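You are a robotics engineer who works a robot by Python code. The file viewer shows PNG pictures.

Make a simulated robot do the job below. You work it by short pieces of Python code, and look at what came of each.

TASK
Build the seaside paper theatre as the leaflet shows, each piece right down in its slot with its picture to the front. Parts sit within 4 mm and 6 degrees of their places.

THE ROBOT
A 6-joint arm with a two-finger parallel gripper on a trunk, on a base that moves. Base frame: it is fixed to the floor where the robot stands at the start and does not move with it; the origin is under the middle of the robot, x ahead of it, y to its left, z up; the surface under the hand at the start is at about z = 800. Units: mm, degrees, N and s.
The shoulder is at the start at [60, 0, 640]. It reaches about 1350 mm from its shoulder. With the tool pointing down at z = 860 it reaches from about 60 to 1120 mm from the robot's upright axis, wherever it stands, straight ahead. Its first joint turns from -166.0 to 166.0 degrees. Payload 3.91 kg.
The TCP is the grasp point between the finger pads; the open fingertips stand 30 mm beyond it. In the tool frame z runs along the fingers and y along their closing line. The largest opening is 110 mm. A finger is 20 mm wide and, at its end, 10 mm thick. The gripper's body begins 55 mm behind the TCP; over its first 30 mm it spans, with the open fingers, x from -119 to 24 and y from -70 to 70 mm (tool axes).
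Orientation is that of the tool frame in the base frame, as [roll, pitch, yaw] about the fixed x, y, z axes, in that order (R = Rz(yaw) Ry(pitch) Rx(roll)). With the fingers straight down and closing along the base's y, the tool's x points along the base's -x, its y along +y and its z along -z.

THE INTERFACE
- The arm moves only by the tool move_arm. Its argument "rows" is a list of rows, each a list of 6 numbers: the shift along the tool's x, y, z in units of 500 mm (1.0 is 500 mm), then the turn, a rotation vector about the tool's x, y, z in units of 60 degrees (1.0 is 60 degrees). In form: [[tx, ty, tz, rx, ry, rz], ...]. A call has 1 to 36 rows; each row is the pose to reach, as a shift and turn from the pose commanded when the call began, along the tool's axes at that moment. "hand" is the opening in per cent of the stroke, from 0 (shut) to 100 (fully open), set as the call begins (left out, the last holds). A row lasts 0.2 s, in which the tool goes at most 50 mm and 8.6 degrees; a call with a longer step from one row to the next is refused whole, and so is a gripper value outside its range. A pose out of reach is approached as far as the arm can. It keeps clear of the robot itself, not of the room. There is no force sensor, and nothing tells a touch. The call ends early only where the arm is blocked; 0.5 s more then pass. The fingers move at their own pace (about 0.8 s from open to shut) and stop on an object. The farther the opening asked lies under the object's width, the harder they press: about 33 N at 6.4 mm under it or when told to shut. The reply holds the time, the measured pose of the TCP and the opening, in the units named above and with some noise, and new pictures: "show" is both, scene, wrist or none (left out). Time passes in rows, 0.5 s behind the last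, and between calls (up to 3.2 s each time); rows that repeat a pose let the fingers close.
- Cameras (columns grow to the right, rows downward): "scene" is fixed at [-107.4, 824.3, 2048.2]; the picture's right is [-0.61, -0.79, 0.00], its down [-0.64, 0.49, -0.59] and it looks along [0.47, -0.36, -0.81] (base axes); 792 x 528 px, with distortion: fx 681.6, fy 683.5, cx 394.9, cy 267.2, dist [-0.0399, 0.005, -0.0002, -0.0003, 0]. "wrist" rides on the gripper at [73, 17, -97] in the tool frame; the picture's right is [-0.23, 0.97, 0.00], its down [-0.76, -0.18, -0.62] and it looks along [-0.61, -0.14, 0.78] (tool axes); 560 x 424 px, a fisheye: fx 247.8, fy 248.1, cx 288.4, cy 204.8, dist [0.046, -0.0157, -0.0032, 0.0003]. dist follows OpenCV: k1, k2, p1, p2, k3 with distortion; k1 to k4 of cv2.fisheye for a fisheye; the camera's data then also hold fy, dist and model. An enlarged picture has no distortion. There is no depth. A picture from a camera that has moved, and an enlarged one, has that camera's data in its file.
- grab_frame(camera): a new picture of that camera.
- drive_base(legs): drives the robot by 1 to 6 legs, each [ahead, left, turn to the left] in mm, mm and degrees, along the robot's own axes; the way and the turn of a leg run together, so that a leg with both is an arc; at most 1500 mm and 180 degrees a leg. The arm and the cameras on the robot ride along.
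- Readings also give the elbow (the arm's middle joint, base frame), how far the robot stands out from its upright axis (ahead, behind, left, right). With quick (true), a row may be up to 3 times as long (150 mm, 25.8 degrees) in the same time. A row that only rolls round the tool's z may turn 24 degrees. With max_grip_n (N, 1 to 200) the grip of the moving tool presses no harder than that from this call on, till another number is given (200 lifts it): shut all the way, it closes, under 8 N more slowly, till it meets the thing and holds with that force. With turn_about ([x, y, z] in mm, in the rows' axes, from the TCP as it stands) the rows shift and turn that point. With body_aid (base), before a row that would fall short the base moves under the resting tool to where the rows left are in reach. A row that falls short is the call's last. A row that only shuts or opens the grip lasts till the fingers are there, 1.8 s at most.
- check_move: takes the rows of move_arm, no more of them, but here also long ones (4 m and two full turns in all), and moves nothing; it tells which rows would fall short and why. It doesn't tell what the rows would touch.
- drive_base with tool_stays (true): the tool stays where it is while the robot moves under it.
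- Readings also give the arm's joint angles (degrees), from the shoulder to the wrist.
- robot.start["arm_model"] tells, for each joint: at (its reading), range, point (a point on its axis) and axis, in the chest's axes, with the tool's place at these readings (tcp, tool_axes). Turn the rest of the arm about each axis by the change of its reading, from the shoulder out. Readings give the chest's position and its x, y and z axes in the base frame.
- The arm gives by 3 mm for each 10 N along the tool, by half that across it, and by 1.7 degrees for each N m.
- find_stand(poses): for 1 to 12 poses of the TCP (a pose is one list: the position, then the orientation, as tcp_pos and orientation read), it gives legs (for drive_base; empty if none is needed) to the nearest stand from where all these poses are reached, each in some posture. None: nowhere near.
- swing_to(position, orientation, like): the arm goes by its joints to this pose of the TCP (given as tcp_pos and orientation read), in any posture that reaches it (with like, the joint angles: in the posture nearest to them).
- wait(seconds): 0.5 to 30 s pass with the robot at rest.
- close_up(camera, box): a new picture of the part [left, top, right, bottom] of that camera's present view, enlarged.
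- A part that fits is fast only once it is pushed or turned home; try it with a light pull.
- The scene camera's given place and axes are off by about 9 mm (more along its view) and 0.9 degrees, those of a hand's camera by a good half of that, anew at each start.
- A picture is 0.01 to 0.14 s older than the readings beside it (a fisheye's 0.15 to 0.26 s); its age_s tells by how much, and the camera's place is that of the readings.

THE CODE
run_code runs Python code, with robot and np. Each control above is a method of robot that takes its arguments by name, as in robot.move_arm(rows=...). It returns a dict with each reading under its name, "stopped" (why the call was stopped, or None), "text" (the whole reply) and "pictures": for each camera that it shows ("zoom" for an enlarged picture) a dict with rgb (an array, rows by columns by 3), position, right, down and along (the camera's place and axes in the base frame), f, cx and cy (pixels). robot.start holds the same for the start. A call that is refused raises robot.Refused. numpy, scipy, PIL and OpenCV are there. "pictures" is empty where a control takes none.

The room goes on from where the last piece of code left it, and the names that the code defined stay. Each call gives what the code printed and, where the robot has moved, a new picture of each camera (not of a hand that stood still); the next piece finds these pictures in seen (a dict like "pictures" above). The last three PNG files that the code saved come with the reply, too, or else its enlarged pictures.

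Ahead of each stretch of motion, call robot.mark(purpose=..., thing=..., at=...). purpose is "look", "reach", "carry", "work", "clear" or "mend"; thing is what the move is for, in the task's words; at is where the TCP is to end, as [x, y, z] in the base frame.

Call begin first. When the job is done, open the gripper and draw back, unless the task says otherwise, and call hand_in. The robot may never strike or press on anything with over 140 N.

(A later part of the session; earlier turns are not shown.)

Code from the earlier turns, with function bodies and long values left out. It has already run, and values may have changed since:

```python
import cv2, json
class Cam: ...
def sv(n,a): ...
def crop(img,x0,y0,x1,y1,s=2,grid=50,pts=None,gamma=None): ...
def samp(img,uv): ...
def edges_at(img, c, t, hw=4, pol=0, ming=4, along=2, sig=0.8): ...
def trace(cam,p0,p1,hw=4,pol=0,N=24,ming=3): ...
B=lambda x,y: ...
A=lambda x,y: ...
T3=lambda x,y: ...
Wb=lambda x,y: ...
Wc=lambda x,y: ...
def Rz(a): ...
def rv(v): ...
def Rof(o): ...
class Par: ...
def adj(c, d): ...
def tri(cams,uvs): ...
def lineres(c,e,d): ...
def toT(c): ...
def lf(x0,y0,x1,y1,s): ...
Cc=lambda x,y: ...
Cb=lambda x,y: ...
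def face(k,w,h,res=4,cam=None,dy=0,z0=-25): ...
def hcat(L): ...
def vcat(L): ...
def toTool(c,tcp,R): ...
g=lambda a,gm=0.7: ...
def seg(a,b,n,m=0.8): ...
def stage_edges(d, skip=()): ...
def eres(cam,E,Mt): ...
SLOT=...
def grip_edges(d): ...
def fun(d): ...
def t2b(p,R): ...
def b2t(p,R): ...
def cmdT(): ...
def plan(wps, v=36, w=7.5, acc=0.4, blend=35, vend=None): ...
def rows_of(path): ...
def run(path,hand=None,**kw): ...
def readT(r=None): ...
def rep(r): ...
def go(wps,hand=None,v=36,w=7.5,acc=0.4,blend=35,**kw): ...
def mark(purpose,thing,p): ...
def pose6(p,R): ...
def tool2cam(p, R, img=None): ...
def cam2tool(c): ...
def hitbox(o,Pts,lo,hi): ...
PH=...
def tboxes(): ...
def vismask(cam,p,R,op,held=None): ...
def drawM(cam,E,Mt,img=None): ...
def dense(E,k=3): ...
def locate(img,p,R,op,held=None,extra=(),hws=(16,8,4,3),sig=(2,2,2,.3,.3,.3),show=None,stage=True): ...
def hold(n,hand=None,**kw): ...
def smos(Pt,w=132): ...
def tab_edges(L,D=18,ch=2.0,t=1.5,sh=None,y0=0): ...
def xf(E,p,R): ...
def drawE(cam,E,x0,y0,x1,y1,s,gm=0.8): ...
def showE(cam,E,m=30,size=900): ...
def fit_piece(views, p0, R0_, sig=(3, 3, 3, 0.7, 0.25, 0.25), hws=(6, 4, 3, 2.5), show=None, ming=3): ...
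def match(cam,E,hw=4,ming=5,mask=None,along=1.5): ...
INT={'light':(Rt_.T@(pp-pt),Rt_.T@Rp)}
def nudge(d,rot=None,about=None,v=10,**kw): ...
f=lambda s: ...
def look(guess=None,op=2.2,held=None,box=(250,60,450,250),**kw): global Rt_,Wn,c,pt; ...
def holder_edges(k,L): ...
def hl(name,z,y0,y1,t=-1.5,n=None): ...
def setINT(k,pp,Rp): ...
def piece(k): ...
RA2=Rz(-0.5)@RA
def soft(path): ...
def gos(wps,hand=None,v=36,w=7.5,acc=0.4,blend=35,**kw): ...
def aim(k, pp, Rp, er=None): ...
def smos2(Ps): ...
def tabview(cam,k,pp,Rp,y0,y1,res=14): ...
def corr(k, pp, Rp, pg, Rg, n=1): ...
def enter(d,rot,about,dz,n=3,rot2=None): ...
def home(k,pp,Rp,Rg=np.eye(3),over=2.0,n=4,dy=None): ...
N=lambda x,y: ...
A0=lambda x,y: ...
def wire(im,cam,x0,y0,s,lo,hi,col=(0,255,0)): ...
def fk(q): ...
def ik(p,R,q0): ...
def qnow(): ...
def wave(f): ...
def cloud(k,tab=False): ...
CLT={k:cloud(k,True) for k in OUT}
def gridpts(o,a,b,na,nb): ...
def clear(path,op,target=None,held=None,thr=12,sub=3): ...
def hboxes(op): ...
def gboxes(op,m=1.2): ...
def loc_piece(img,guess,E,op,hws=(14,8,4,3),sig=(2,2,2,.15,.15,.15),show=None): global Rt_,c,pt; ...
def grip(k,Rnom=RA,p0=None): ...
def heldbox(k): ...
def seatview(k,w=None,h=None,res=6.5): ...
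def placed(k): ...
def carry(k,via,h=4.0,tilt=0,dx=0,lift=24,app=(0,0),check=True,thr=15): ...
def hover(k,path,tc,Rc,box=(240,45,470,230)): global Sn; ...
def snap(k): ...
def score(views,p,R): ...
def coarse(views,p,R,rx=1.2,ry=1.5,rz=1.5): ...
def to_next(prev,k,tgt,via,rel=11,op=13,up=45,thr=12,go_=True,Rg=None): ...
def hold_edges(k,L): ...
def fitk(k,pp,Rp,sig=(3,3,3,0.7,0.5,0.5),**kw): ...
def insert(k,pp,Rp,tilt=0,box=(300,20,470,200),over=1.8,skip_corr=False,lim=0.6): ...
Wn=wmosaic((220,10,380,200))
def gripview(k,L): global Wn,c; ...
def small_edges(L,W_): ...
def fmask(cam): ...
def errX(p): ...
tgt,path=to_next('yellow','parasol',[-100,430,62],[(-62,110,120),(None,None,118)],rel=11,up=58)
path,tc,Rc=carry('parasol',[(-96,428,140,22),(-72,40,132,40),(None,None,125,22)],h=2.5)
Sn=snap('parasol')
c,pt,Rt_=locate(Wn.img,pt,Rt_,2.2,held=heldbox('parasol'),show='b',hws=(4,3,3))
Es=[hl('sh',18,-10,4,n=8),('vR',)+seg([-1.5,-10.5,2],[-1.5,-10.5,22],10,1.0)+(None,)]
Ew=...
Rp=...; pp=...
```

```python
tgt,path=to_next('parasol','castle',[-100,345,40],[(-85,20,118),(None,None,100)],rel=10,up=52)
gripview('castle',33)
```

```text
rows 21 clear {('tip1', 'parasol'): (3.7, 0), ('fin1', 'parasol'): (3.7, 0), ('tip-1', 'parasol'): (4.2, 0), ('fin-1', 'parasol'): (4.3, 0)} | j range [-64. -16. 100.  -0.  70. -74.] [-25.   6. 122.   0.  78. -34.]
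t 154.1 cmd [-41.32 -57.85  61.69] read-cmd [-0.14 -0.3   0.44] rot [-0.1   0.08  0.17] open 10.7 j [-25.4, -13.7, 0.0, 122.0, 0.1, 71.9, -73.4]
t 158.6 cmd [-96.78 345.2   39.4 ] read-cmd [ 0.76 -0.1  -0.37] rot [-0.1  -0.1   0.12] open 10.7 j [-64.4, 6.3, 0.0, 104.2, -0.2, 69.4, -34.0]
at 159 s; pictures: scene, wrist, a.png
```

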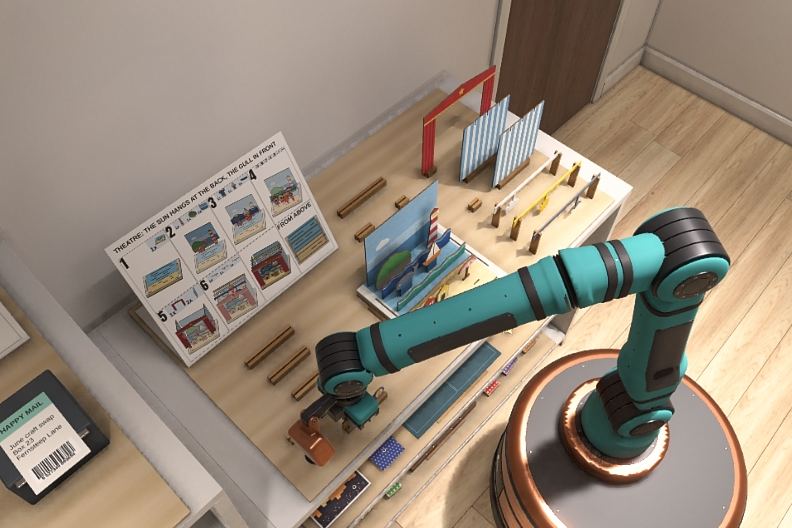

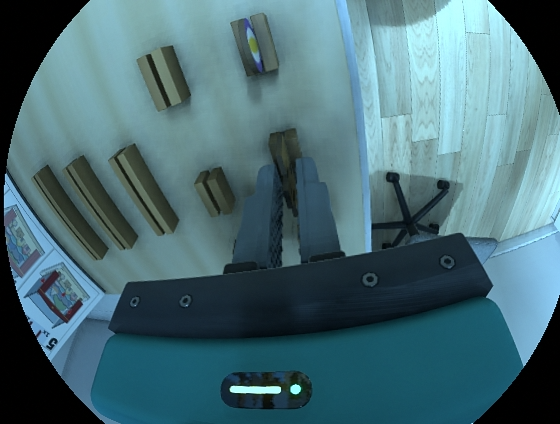

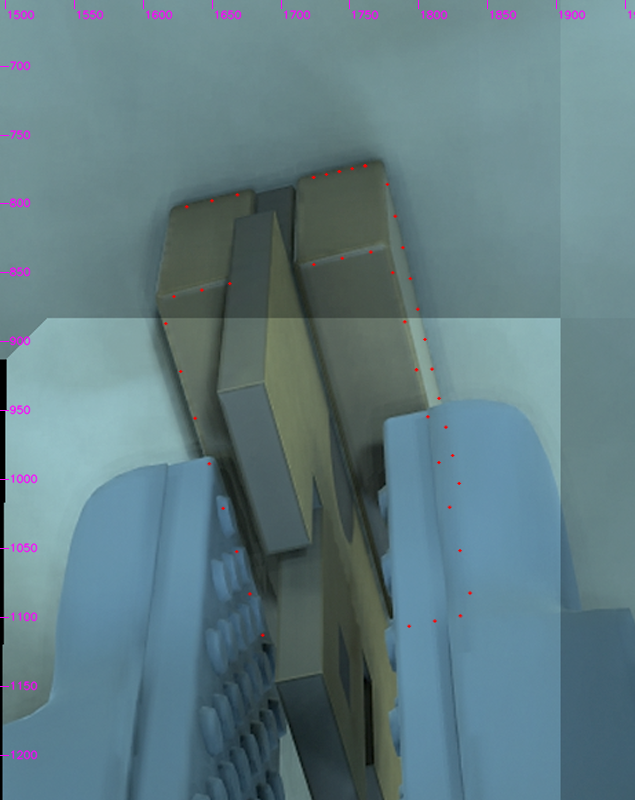

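```python
pt,Rt_=tgt+[-0.1,0.2,-0.5],RA2.copy()
grip('castle')
path,tc,Rc=carry('castle',[(-96,338,104,20),(-80,60,100,40),(None,None,95,18)],h=2.3)
pp,Rp=hover('castle',path+[path[-1]],tc,Rc,box=(240,0,470,240)); Sn=snap('castle')
def wedges(L,W_=None,top=16):
    h=L/2; E=[hl('bot',0,-h+2,min(h-2,0),n=10)[:3]+(np.array([0,0,1.]),),('vR',)+seg([-1.5,-h,2],[-1.5,-h,top],8,1.0)+(None,),('e',)+seg([-1.5,-h,1.5],[1.5,-h,1.5],4,0.5)+(None,)]
    if W_: E+=[('wf',)+seg([-1.5,-W_,18],[-1.5,-W_,40],8,1.5)+(None,),('wb',)+seg([1.5,-W_,18],[1.5,-W_,40],8,1.5)+(None,),('end',)+seg([-1.5,-W_,18],[1.5,-W_,18],4,0.5)+(None,),hl('sh',18,-W_,-h,n=4)]
    else: E+=[('vRb',)+seg([1.5,-h,2],[1.5,-h,top],8,1.0)+(None,)]
    return E
Ew=wedges(33,21,top=12); Es=tab_edges(33)+[hl('sh',18,-21,21)]
sv('a',hcat([showE(Sn,xf(Es,pp,Rp),size=800),showE(c,xf(Ew,pp,Rp),size=900)]))
```

```text
t 159.2 cmd [-96.78 345.2   39.4 ] read-cmd [ 0.86 -0.11  0.03] rot [-0.1  -0.1   0.12] open 2.1 j [-64.4, 6.3, 0.0, 104.1, -0.2, 69.5, -34.0]
in tool [ 0.2  0.2 61.5]
[-65.26 -15.7   63.2 ]
rows 19 clear {('tip-1', 'parasol'): (11.4, 18), ('tip-1', 'yellow'): (12.2, 18), ('fin-1', 'parasol'): (12.0, 18)} | j range [-64. -15. 100.  -0.  70. -67.] [-32.   6. 123.   0.  76. -34.]
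t 163.3 cmd [-65.26 -15.7   63.2 ] read-cmd [ 0.17 -1.05  0.43] rot [-0.2  -0.32 -0.03] open 2.1 j [-31.9, -14.7, 0.0, 122.7, -0.2, 71.9, -66.5]
n 101 inl 93 rms 0.18 sd [0.49 0.17 0.08 0.06 0.13 0.11] | tool [-67.94 -15.88  65.05] true-cmd [-2.68 -0.18  1.85] rot [-0.15 -0.89 -0.21]
piece [-67.43 -16.13   3.55] [-0.05 -0.77 -0.11]
at 163 s; pictures: scene, wrist, a.png
```

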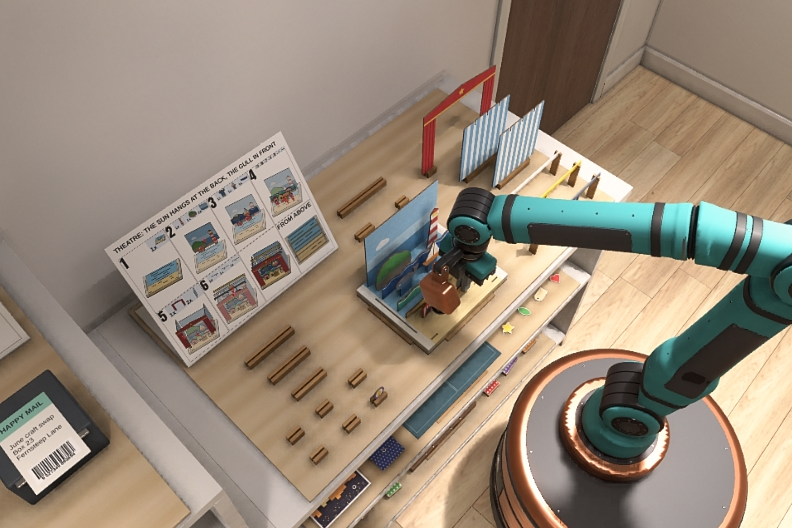

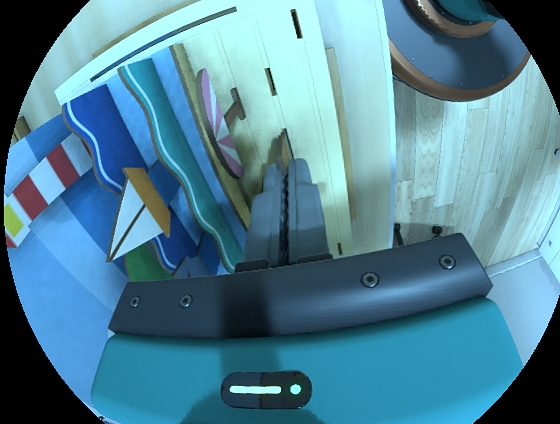

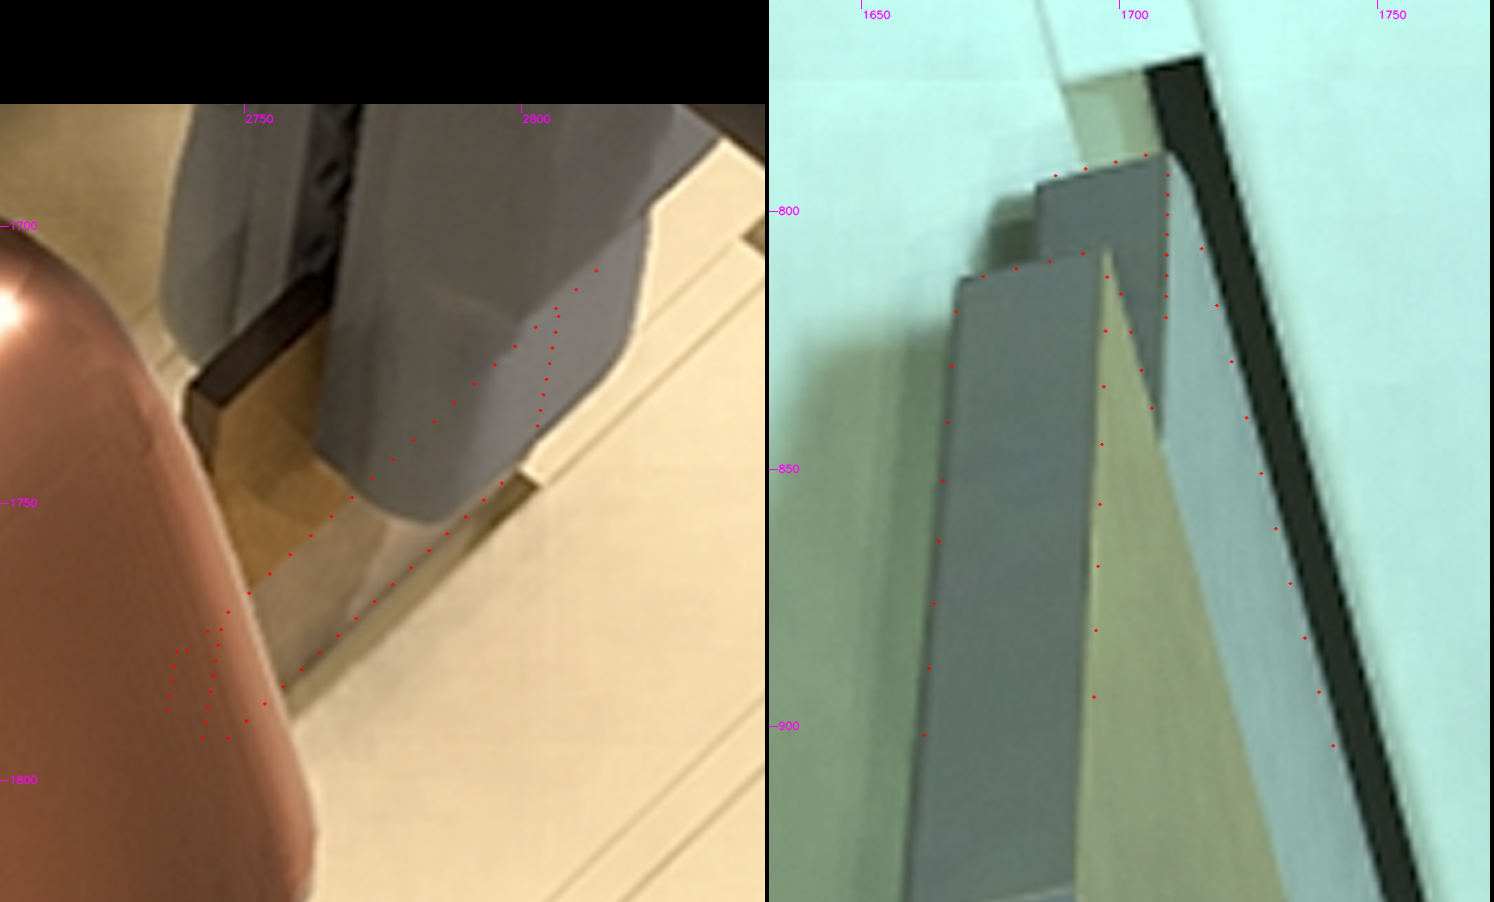

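```python
def heldbox(k):
    X=CLT[k]@INT[k][1].T+INT[k][0]; lo,hi=X.min(0),X.max(0); y=INT[k][0][1]; L=SLOT[k][2]/2; o=INT[k][0]
    return [([lo[0]-1,-4,lo[2]-1],[hi[0]+1,y+1.7,o[2]-17]),([o[0]-L-0.6,-4,o[2]-18],[o[0]+L+0.6,y+1.85,o[2]+0.2])]
look(guess=(pt,Rt_),held=heldbox('castle'),box=(110,0,400,260),hws=(4,3,3),show='b')
pp,Rp=piece('castle')
Es=[hl('bot',0,-12,8,n=10),hl('sh',18,6,14,n=5)]
pp,Rp=fit_piece([(Sn,Es,0.3,None),(c,Ew,0.4,None)],pp,Rp,hws=(2.5,2),sig=(1,1,1,0.2,0.3,0.2),show='a')
```

```text
n 216 inl 214 rms 0.25 sd [0.07 0.1  0.03 0.03 0.02 0.02] | tool [-67.51 -15.79  64.98] true-cmd [-2.25 -0.09  1.78] rot [-0.22 -0.52 -0.22]
piece [-67.39 -16.12   3.48] [-0.12 -0.4  -0.12]
   bot:9 0.51/0.73 sh:5 -0.41/0.05
   bot:10 0.11/0.04 vR:7 -0.23/0.08 e:4 0.20/0.02 wf:7 0.19/0.20 wb:8 -0.17/0.28 end:4 -0.12/0.74 sh:4 0.12/0.04
piece [-67.48 -16.19   3.54] rot [ 0.   -0.03  0.12] sd [0.04 0.08 0.21 0.09 0.06 0.1 ]
at 163 s; pictures: b.png, a.png
```

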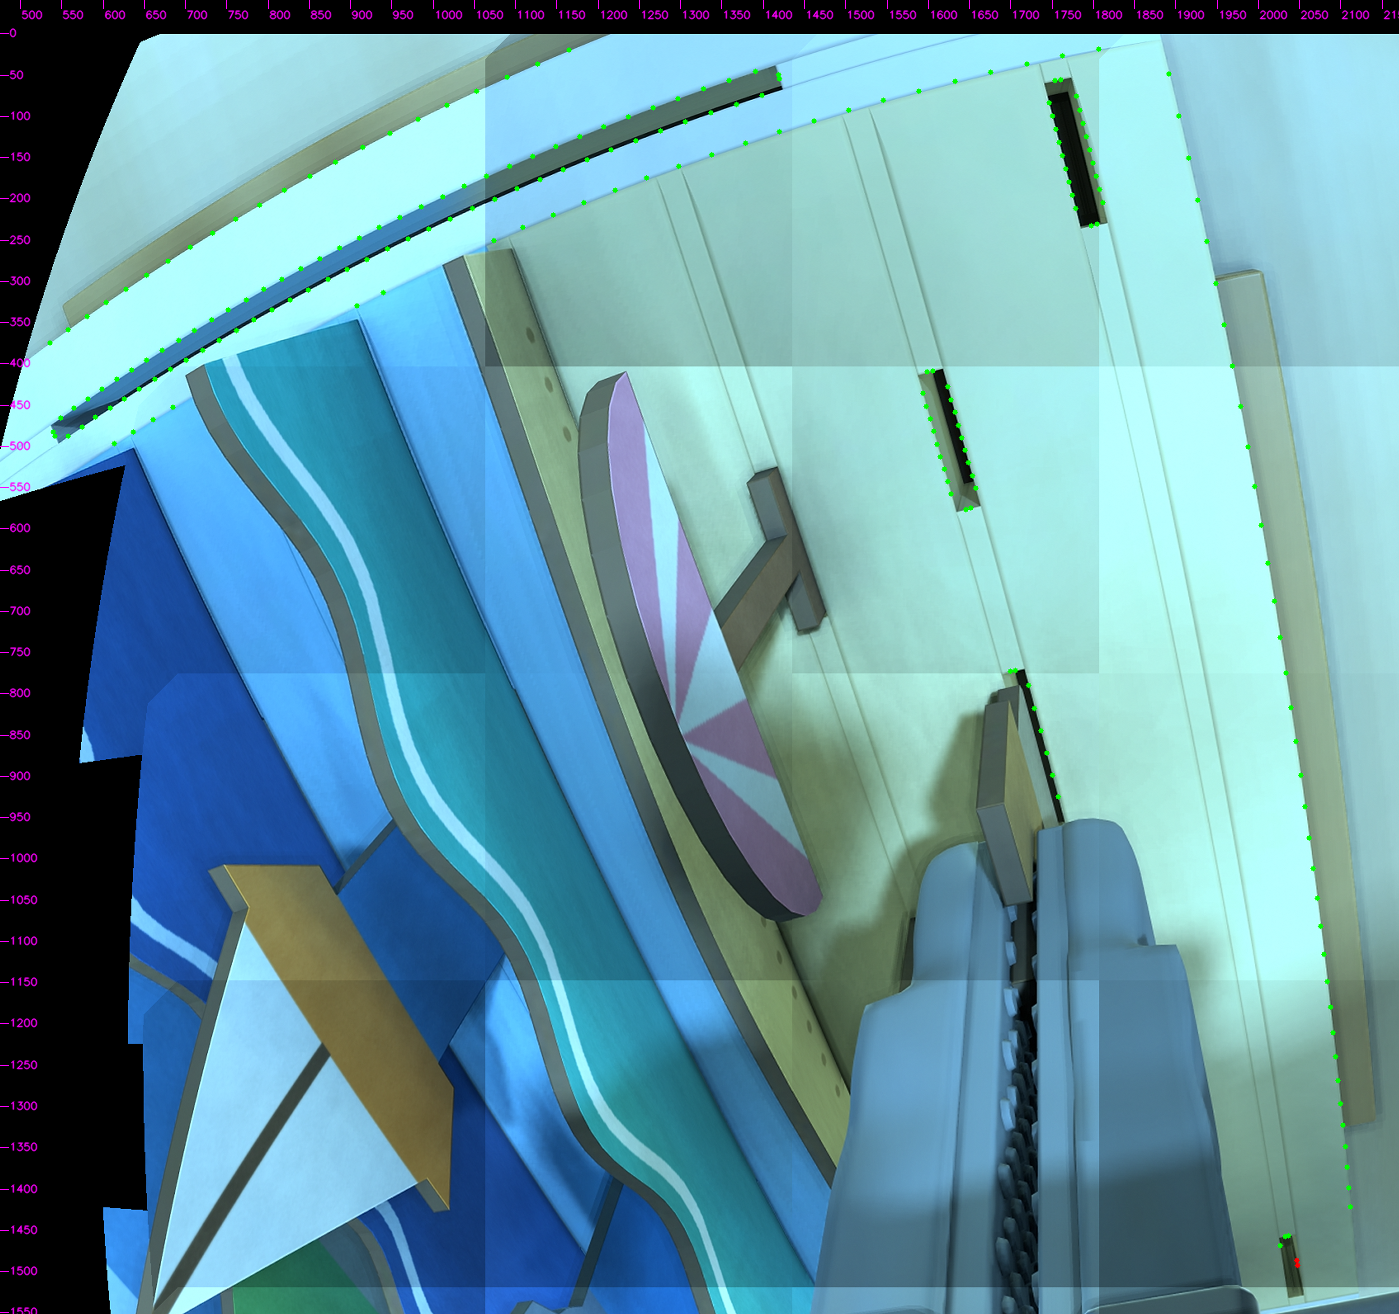

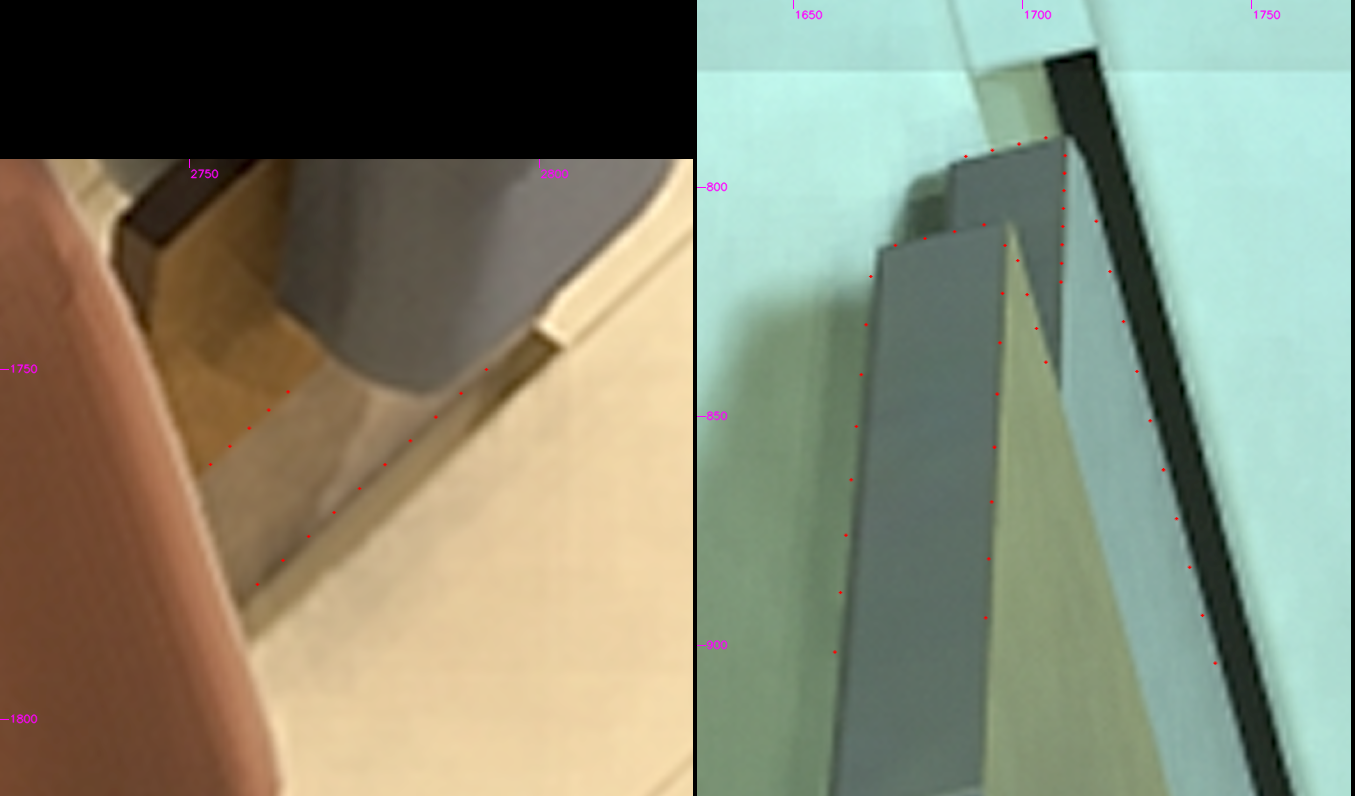

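```python
ok,pp,Rp=insert('castle',pp+[0.06,0,0],rv([0,-0.1,0.05]),box=(130,0,390,190),over=1.6,skip_corr=True,lim=0.7); sv('a',seatview('castle',res=8))
```

```text
lead [-67.42 -16.19   3.54] yaw 0.05
t 165.0 cmd [-65.85 -15.51  56.66] read-cmd [-0.37 -0.66  0.97] rot [-0.2  -0.42 -0.03] open 2.1 j [-32.0, -14.7, 0.0, 123.4, -0.2, 71.1, -66.4]
n 163 inl 158 rms 0.18 sd [0.17 0.17 0.11 0.07 0.05 0.04] | tool [-68.06 -15.58  57.61] true-cmd [-2.21 -0.07  0.95] rot [-0.37 -0.51 -0.25]
piece [-67.98 -16.13  -3.83] [-0.14 -0.08  0.02]
t 166.3 cmd [-65.85 -15.38  40.89] read-cmd [ 0.27 -1.19  2.44] rot [-0.2  -0.32 -0.03] open 2.1 j [-31.9, -14.2, 0.0, 124.6, -0.2, 69.5, -66.5]
n 146 inl 142 rms 0.18 sd [0.15 0.16 0.09 0.07 0.04 0.04] | tool [-67.84 -15.71  43.54] true-cmd [-2.   -0.33  2.65] rot [-0.28 -0.49 -0.22]
piece [-67.78 -16.17 -17.9 ] [-0.06 -0.07  0.05]
at 166 s; pictures: scene, wrist, a.png
```

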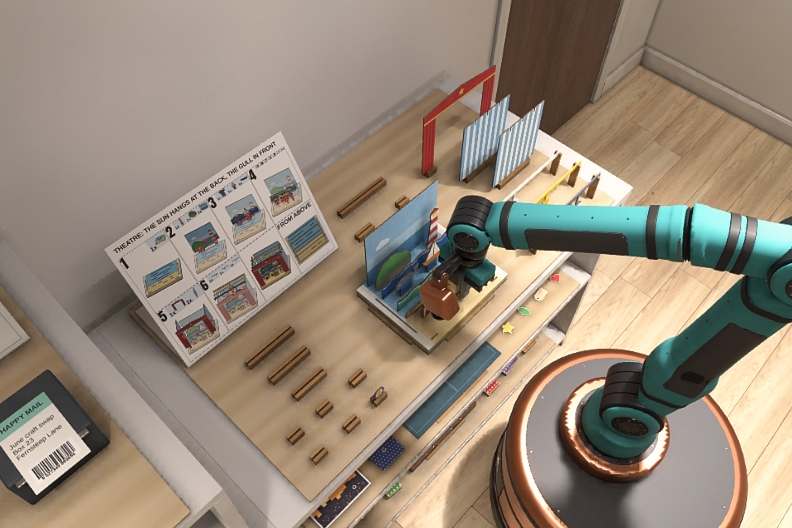

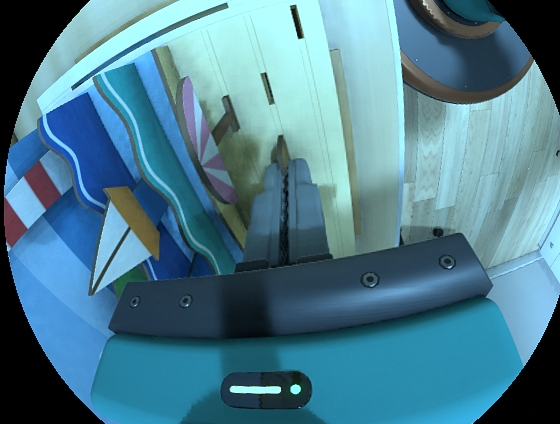

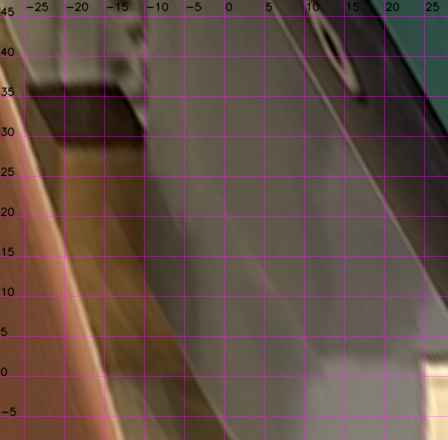

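```python
def errX(p): return np.array([-2.15-0.0025*(p[1]+74),0.1+0.003*(p[0]-0),0.8])
tgt,path=to_next('castle','ball',[-100,270,37],[(-88,60,95),(None,None,88)],rel=8,up=45)
gripview('ball',32)
```

```text
rows 17 clear {('tip-1', 'yellow'): (9.4, 0), ('fin-1', 'yellow'): (6.8, 0), ('tip-1', 'parasol'): (8.6, 0), ('fin-1', 'parasol'): (3.6, 0), ('tip1', 'castle'): (3.1, 1), ('fin1', 'castle'): (4.2, 0), ('tip-1', 'castle'): (2.6, 0), ('fin-1', 'castle'): (4.0, 0)} | j range [-60. -15. 108.  -0.  68. -67.] [-32.   1. 124.   0.  75. -39.]
t 166.9 cmd [-65.85 -15.38  40.89] read-cmd [ 0.44  0.5  -0.06] rot [ 0.1  -0.12 -0.03] open 8.3 j [-31.8, -14.2, 0.0, 124.7, 0.2, 69.5, -66.8]
t 170.5 cmd [-96.99 270.2   36.2 ] read-cmd [ 0.45 -0.23 -1.27] rot [0.1  0.1  0.02] open 8.3 j [-60.1, 0.7, 0.0, 110.9, 0.1, 68.3, -38.4]
at 170 s; pictures: scene, wrist, a.png
```

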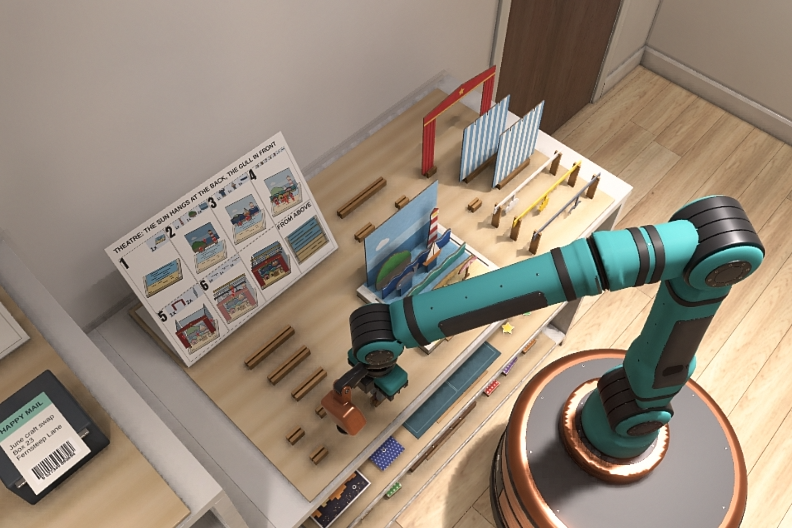

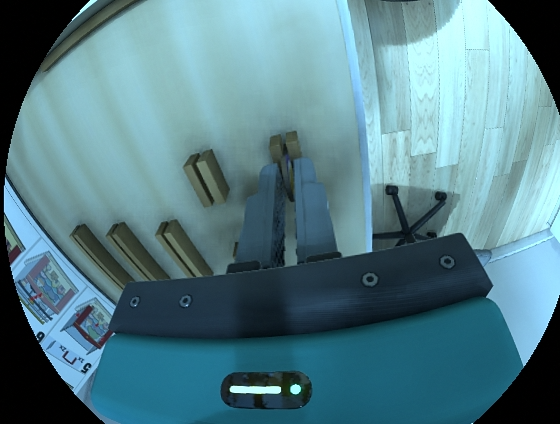

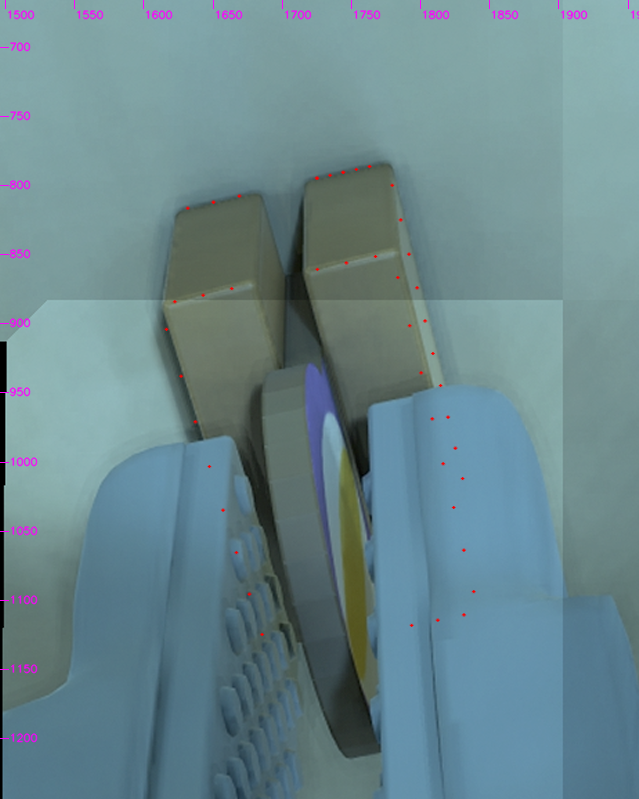

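```python
pt,Rt_=tgt+np.array([0.1,0.2,-0.5]),RA2.copy()
mark('reach','beach ball',cmdT()[0])
r=grip('ball')
path,tc,Rc=carry('ball',[(-98,262,92,20),(-92,-30,96,35),(None,None,92,18)],h=2.3)
print(len(path)); sv('a',np.zeros((8,8,3),np.uint8))
```

```text
t 171.0 cmd [-96.99 270.2   36.2 ] read-cmd [ 0.74 -0.28 -1.37] rot [0.1  0.2  0.02] open 1.8 j [-60.1, 0.8, 0.0, 110.9, 0.1, 68.3, -38.4]
in tool [ 0.2  0.2 58.5]
[-65.53 -65.7   60.  ]
rows 18 clear {('HELD', 'castle'): (12.2, 12), ('tip-1', 'parasol'): (11.1, 17), ('fin-1', 'parasol'): (6.1, 17)} | j range [-60. -18. 108.  -0.  69. -74.] [-25.   1. 124.   0.  76. -39.]
18
at 171 s; pictures: scene, wrist, a.png
```

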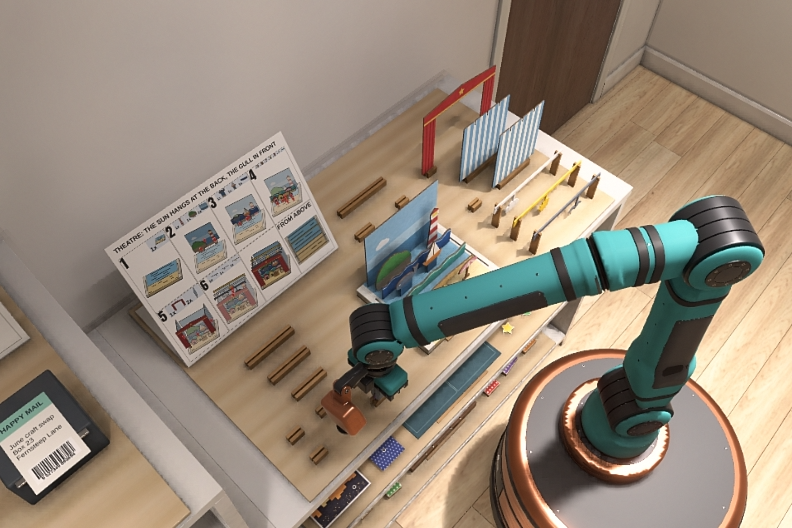

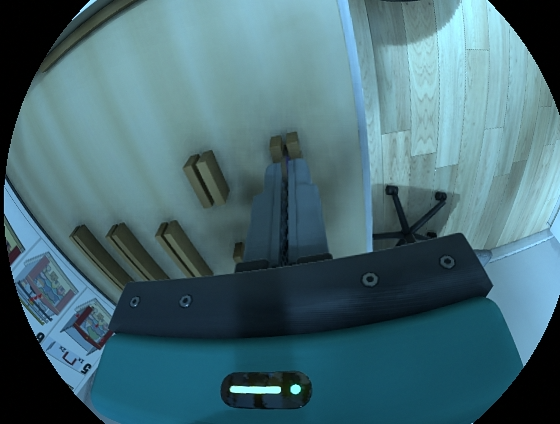

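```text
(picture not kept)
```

```python
pp,Rp=hover('ball',path+[path[-1]],tc,Rc,box=(110,0,400,260))
Ew=wedges(18)
pp,Rp=fit_piece([(c,Ew,0.4,None)],pp,Rp,hws=(2.5,2),sig=(1,1,1,.2,.3,.2),show='a')
sv('b',g(showE(c,xf(Ew,pp,Rp),m=110,size=900),0.7))
```

```text
t 175.1 cmd [-65.53 -65.7   60.  ] read-cmd [-0.7   0.12 -0.47] rot [ 0.   -0.02 -0.13] open 1.8 j [-25.4, -16.3, 0.0, 124.3, 0.0, 72.1, -73.0]
n 218 inl 201 rms 0.3 sd [0.1  0.3  0.08 0.1  0.03 0.02] | tool [-67.4  -65.89  61.08] true-cmd [-1.88 -0.2   1.08] rot [-0.   -0.3  -0.27]
piece [-67.52 -65.99   2.57] [ 0.1  -0.18 -0.17]
   vR:7 0.12/0.30 e:1 0.02/0.00 vRb:2 -0.51/0.44
piece [-67.93 -65.85   3.12] rot [ 0.14  0.21 -0.18] sd [0.11 0.37 0.86 0.2  0.18 0.2 ]
at 175 s; pictures: scene, wrist, a.png, b.png
```

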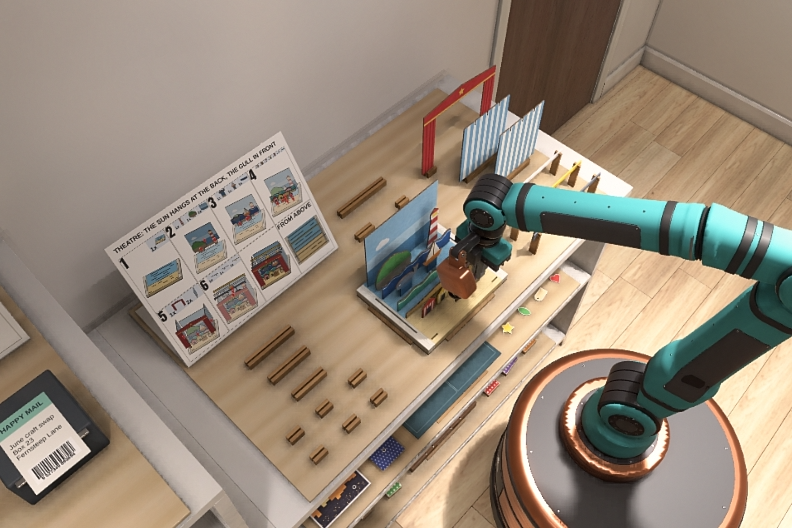

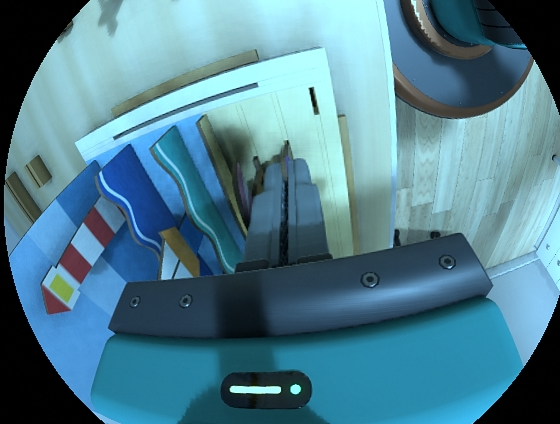

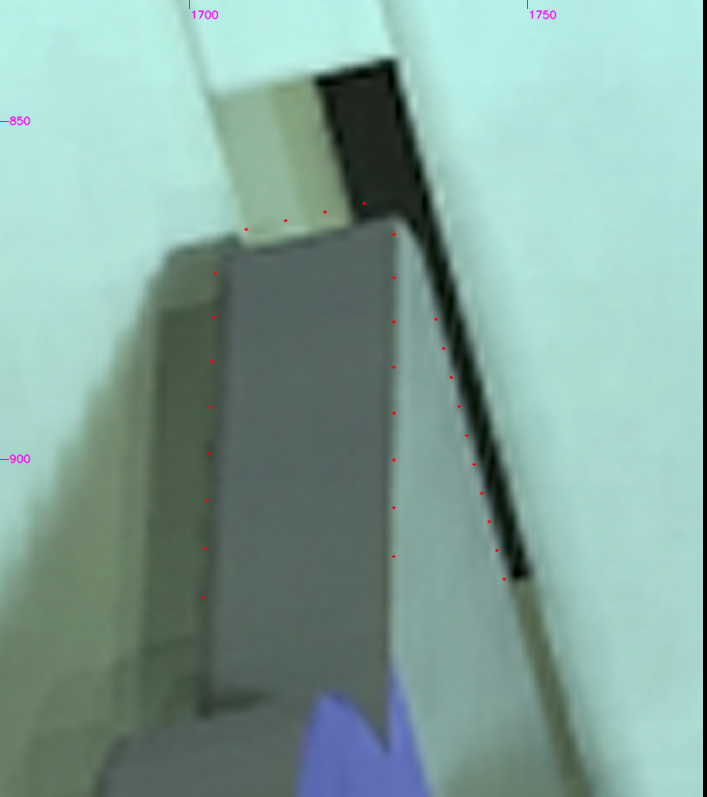

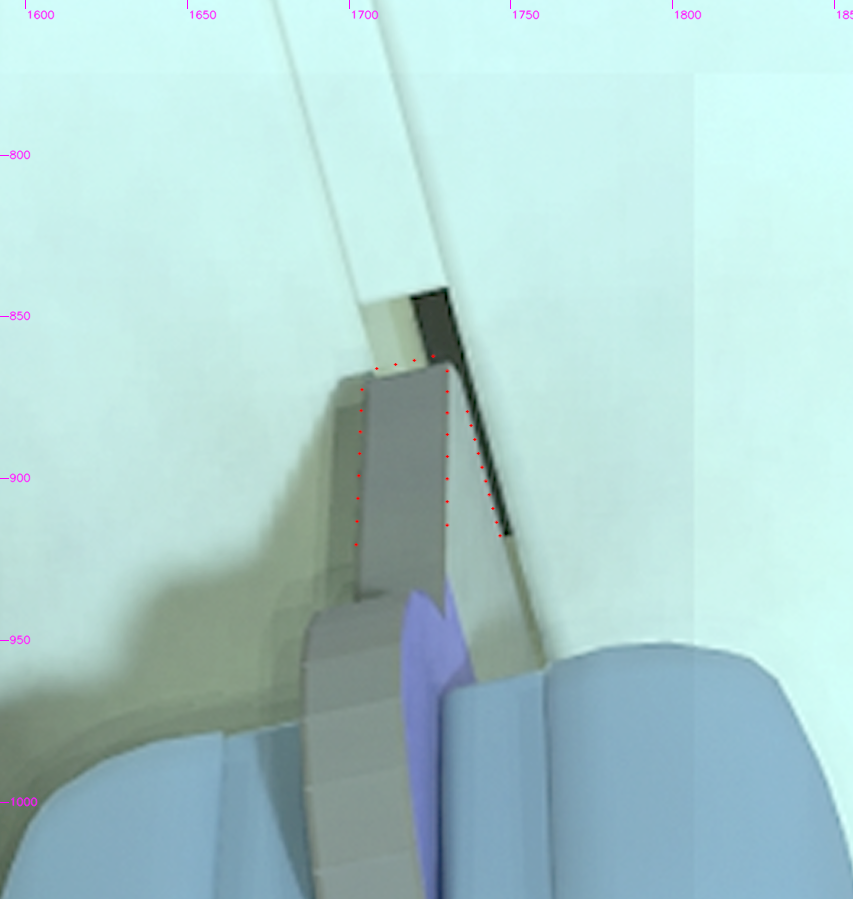

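```python
pp0,Rp0=piece('ball')
Ew=wedges(17.2,top=14)
pp,Rp=fit_piece([(c,Ew,0.4,None)],pp0+[-0.45,0,0],Rp0,hws=(3.5,2.5,2),sig=(1,0.7,0.5,.2,.3,.2),show='a',ming=1.5)
```

```text
piece [-67.52 -65.99   2.57] [ 0.1  -0.18 -0.17]
   bot:10 -0.01/0.04 vR:7 -1.12/0.36 e:4 -0.04/0.15 vRb:8 0.62/0.30
piece [-67.9  -65.48   1.99] rot [ 0.11  0.11 -0.09] sd [0.05 0.2  0.46 0.2  0.15 0.17]
at 175 s; pictures: a.png
```

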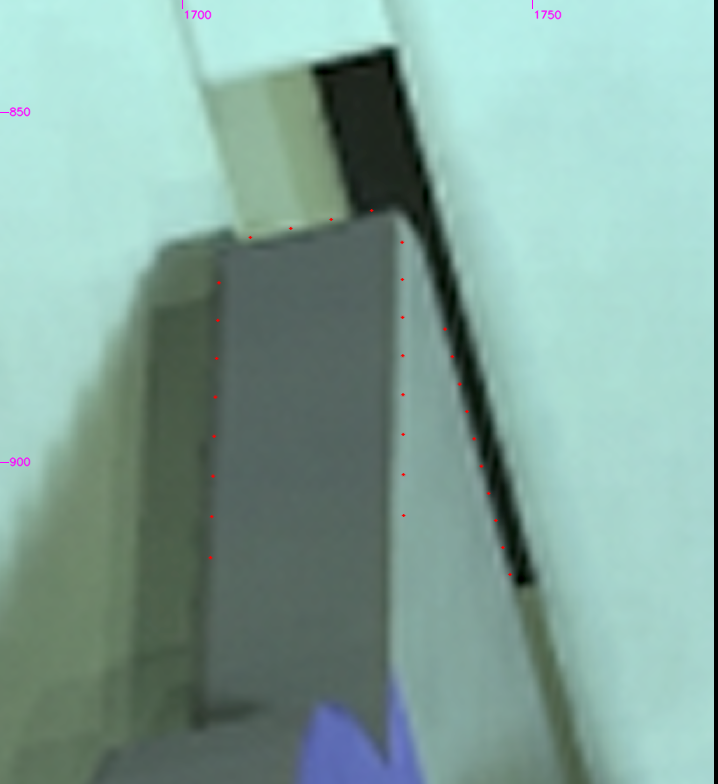

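```python
pp,Rp=fit_piece([(c,Ew,0.4,None)],pp,Rp,hws=(3.5,2.5,2),sig=(1,0.7,0.4,.2,1.0,.2),ming=1.5)
pp=np.array([pp[0],-65.75,2.3]); 
ok,pp,Rp=insert('ball',pp,rv([0.1,0.0,-0.15]),box=(130,0,390,190),over=1.6,skip_corr=True,lim=0.7)
print(ok); sv('a',g(crop(Wn.img,1500,700,2000,1200,1.8),0.7))
```

```text
bot:10 -0.04/0.04 vR:7 -0.90/0.28 e:4 -0.07/0.14 vRb:8 0.72/0.21
piece [-67.86 -65.27   1.51] rot [ 0.1   0.29 -0.06] sd [0.04 0.17 0.38 0.2  0.18 0.18]
lead [-67.86 -65.75   2.3 ] yaw -0.15
t 176.6 cmd [-65.67 -65.95  54.69] read-cmd [ 0.37 -1.49  0.95] rot [ 0.   -0.02 -0.23] open 1.8 j [-25.3, -16.2, 0.0, 124.8, 0.1, 71.5, -73.2]
n 176 inl 154 rms 0.31 sd [0.19 0.4  0.16 0.15 0.06 0.03] | tool [-67.42 -66.42  55.81] true-cmd [-1.75 -0.47  1.12] rot [-0.15 -0.2  -0.27]
piece [-67.99 -66.43  -2.96] [-0.05  0.11 -0.15]
t 178.0 cmd [-65.67 -65.52  38.05] read-cmd [ 0.32 -0.29  0.88] rot [ 0.   -0.02 -0.23] open 1.8 j [-25.4, -15.8, 0.0, 126.1, 0.0, 69.7, -73.1]
n 159 inl 140 rms 0.29 sd [0.17 0.35 0.13 0.15 0.06 0.03] | tool [-67.45 -66.11  39.91] true-cmd [-1.78 -0.59  1.86] rot [-0.23 -0.26 -0.28]
piece [-67.94 -66.2  -18.86] [-0.13  0.04 -0.16]
True
at 178 s; pictures: scene, wrist, a.png
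```

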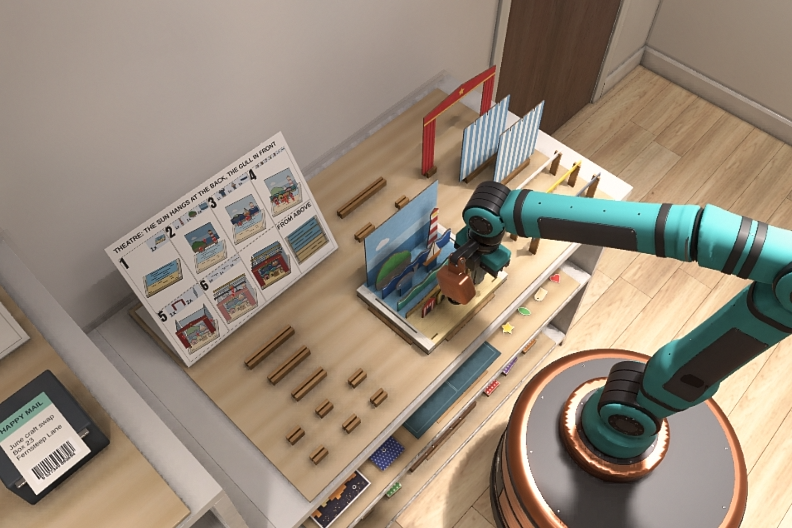

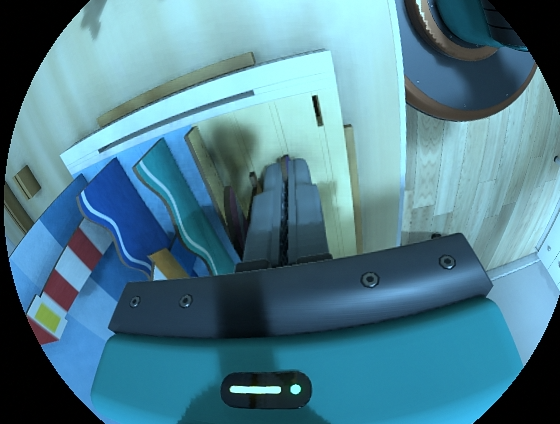

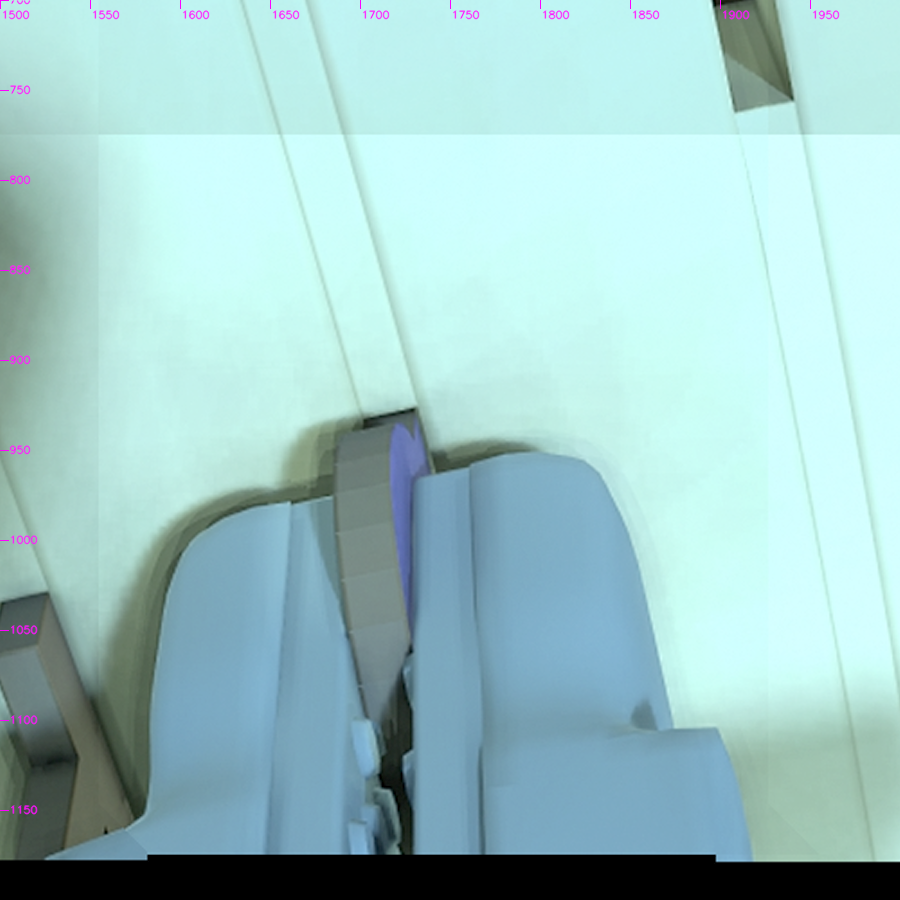

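```python
z=robot.close_up(camera='scene',box=[160,285,240,360])['pictures']['zoom']; sv('a',cv2.resize(z['rgb'],None,fx=1.5,fy=1.5,interpolation=cv2.INTER_CUBIC))
z=robot.close_up(camera='scene',box=[200,255,280,330])['pictures']['zoom']; sv('b',cv2.resize(z['rgb'],None,fx=1.5,fy=1.5,interpolation=cv2.INTER_CUBIC))
z=robot.close_up(camera='scene',box=[240,205,335,300])['pictures']['zoom']; sv('c',cv2.resize(z['rgb'],None,fx=1.5,fy=1.5,interpolation=cv2.INTER_CUBIC))
```

```text
at 178 s; pictures: a.png, b.png, c.png
```

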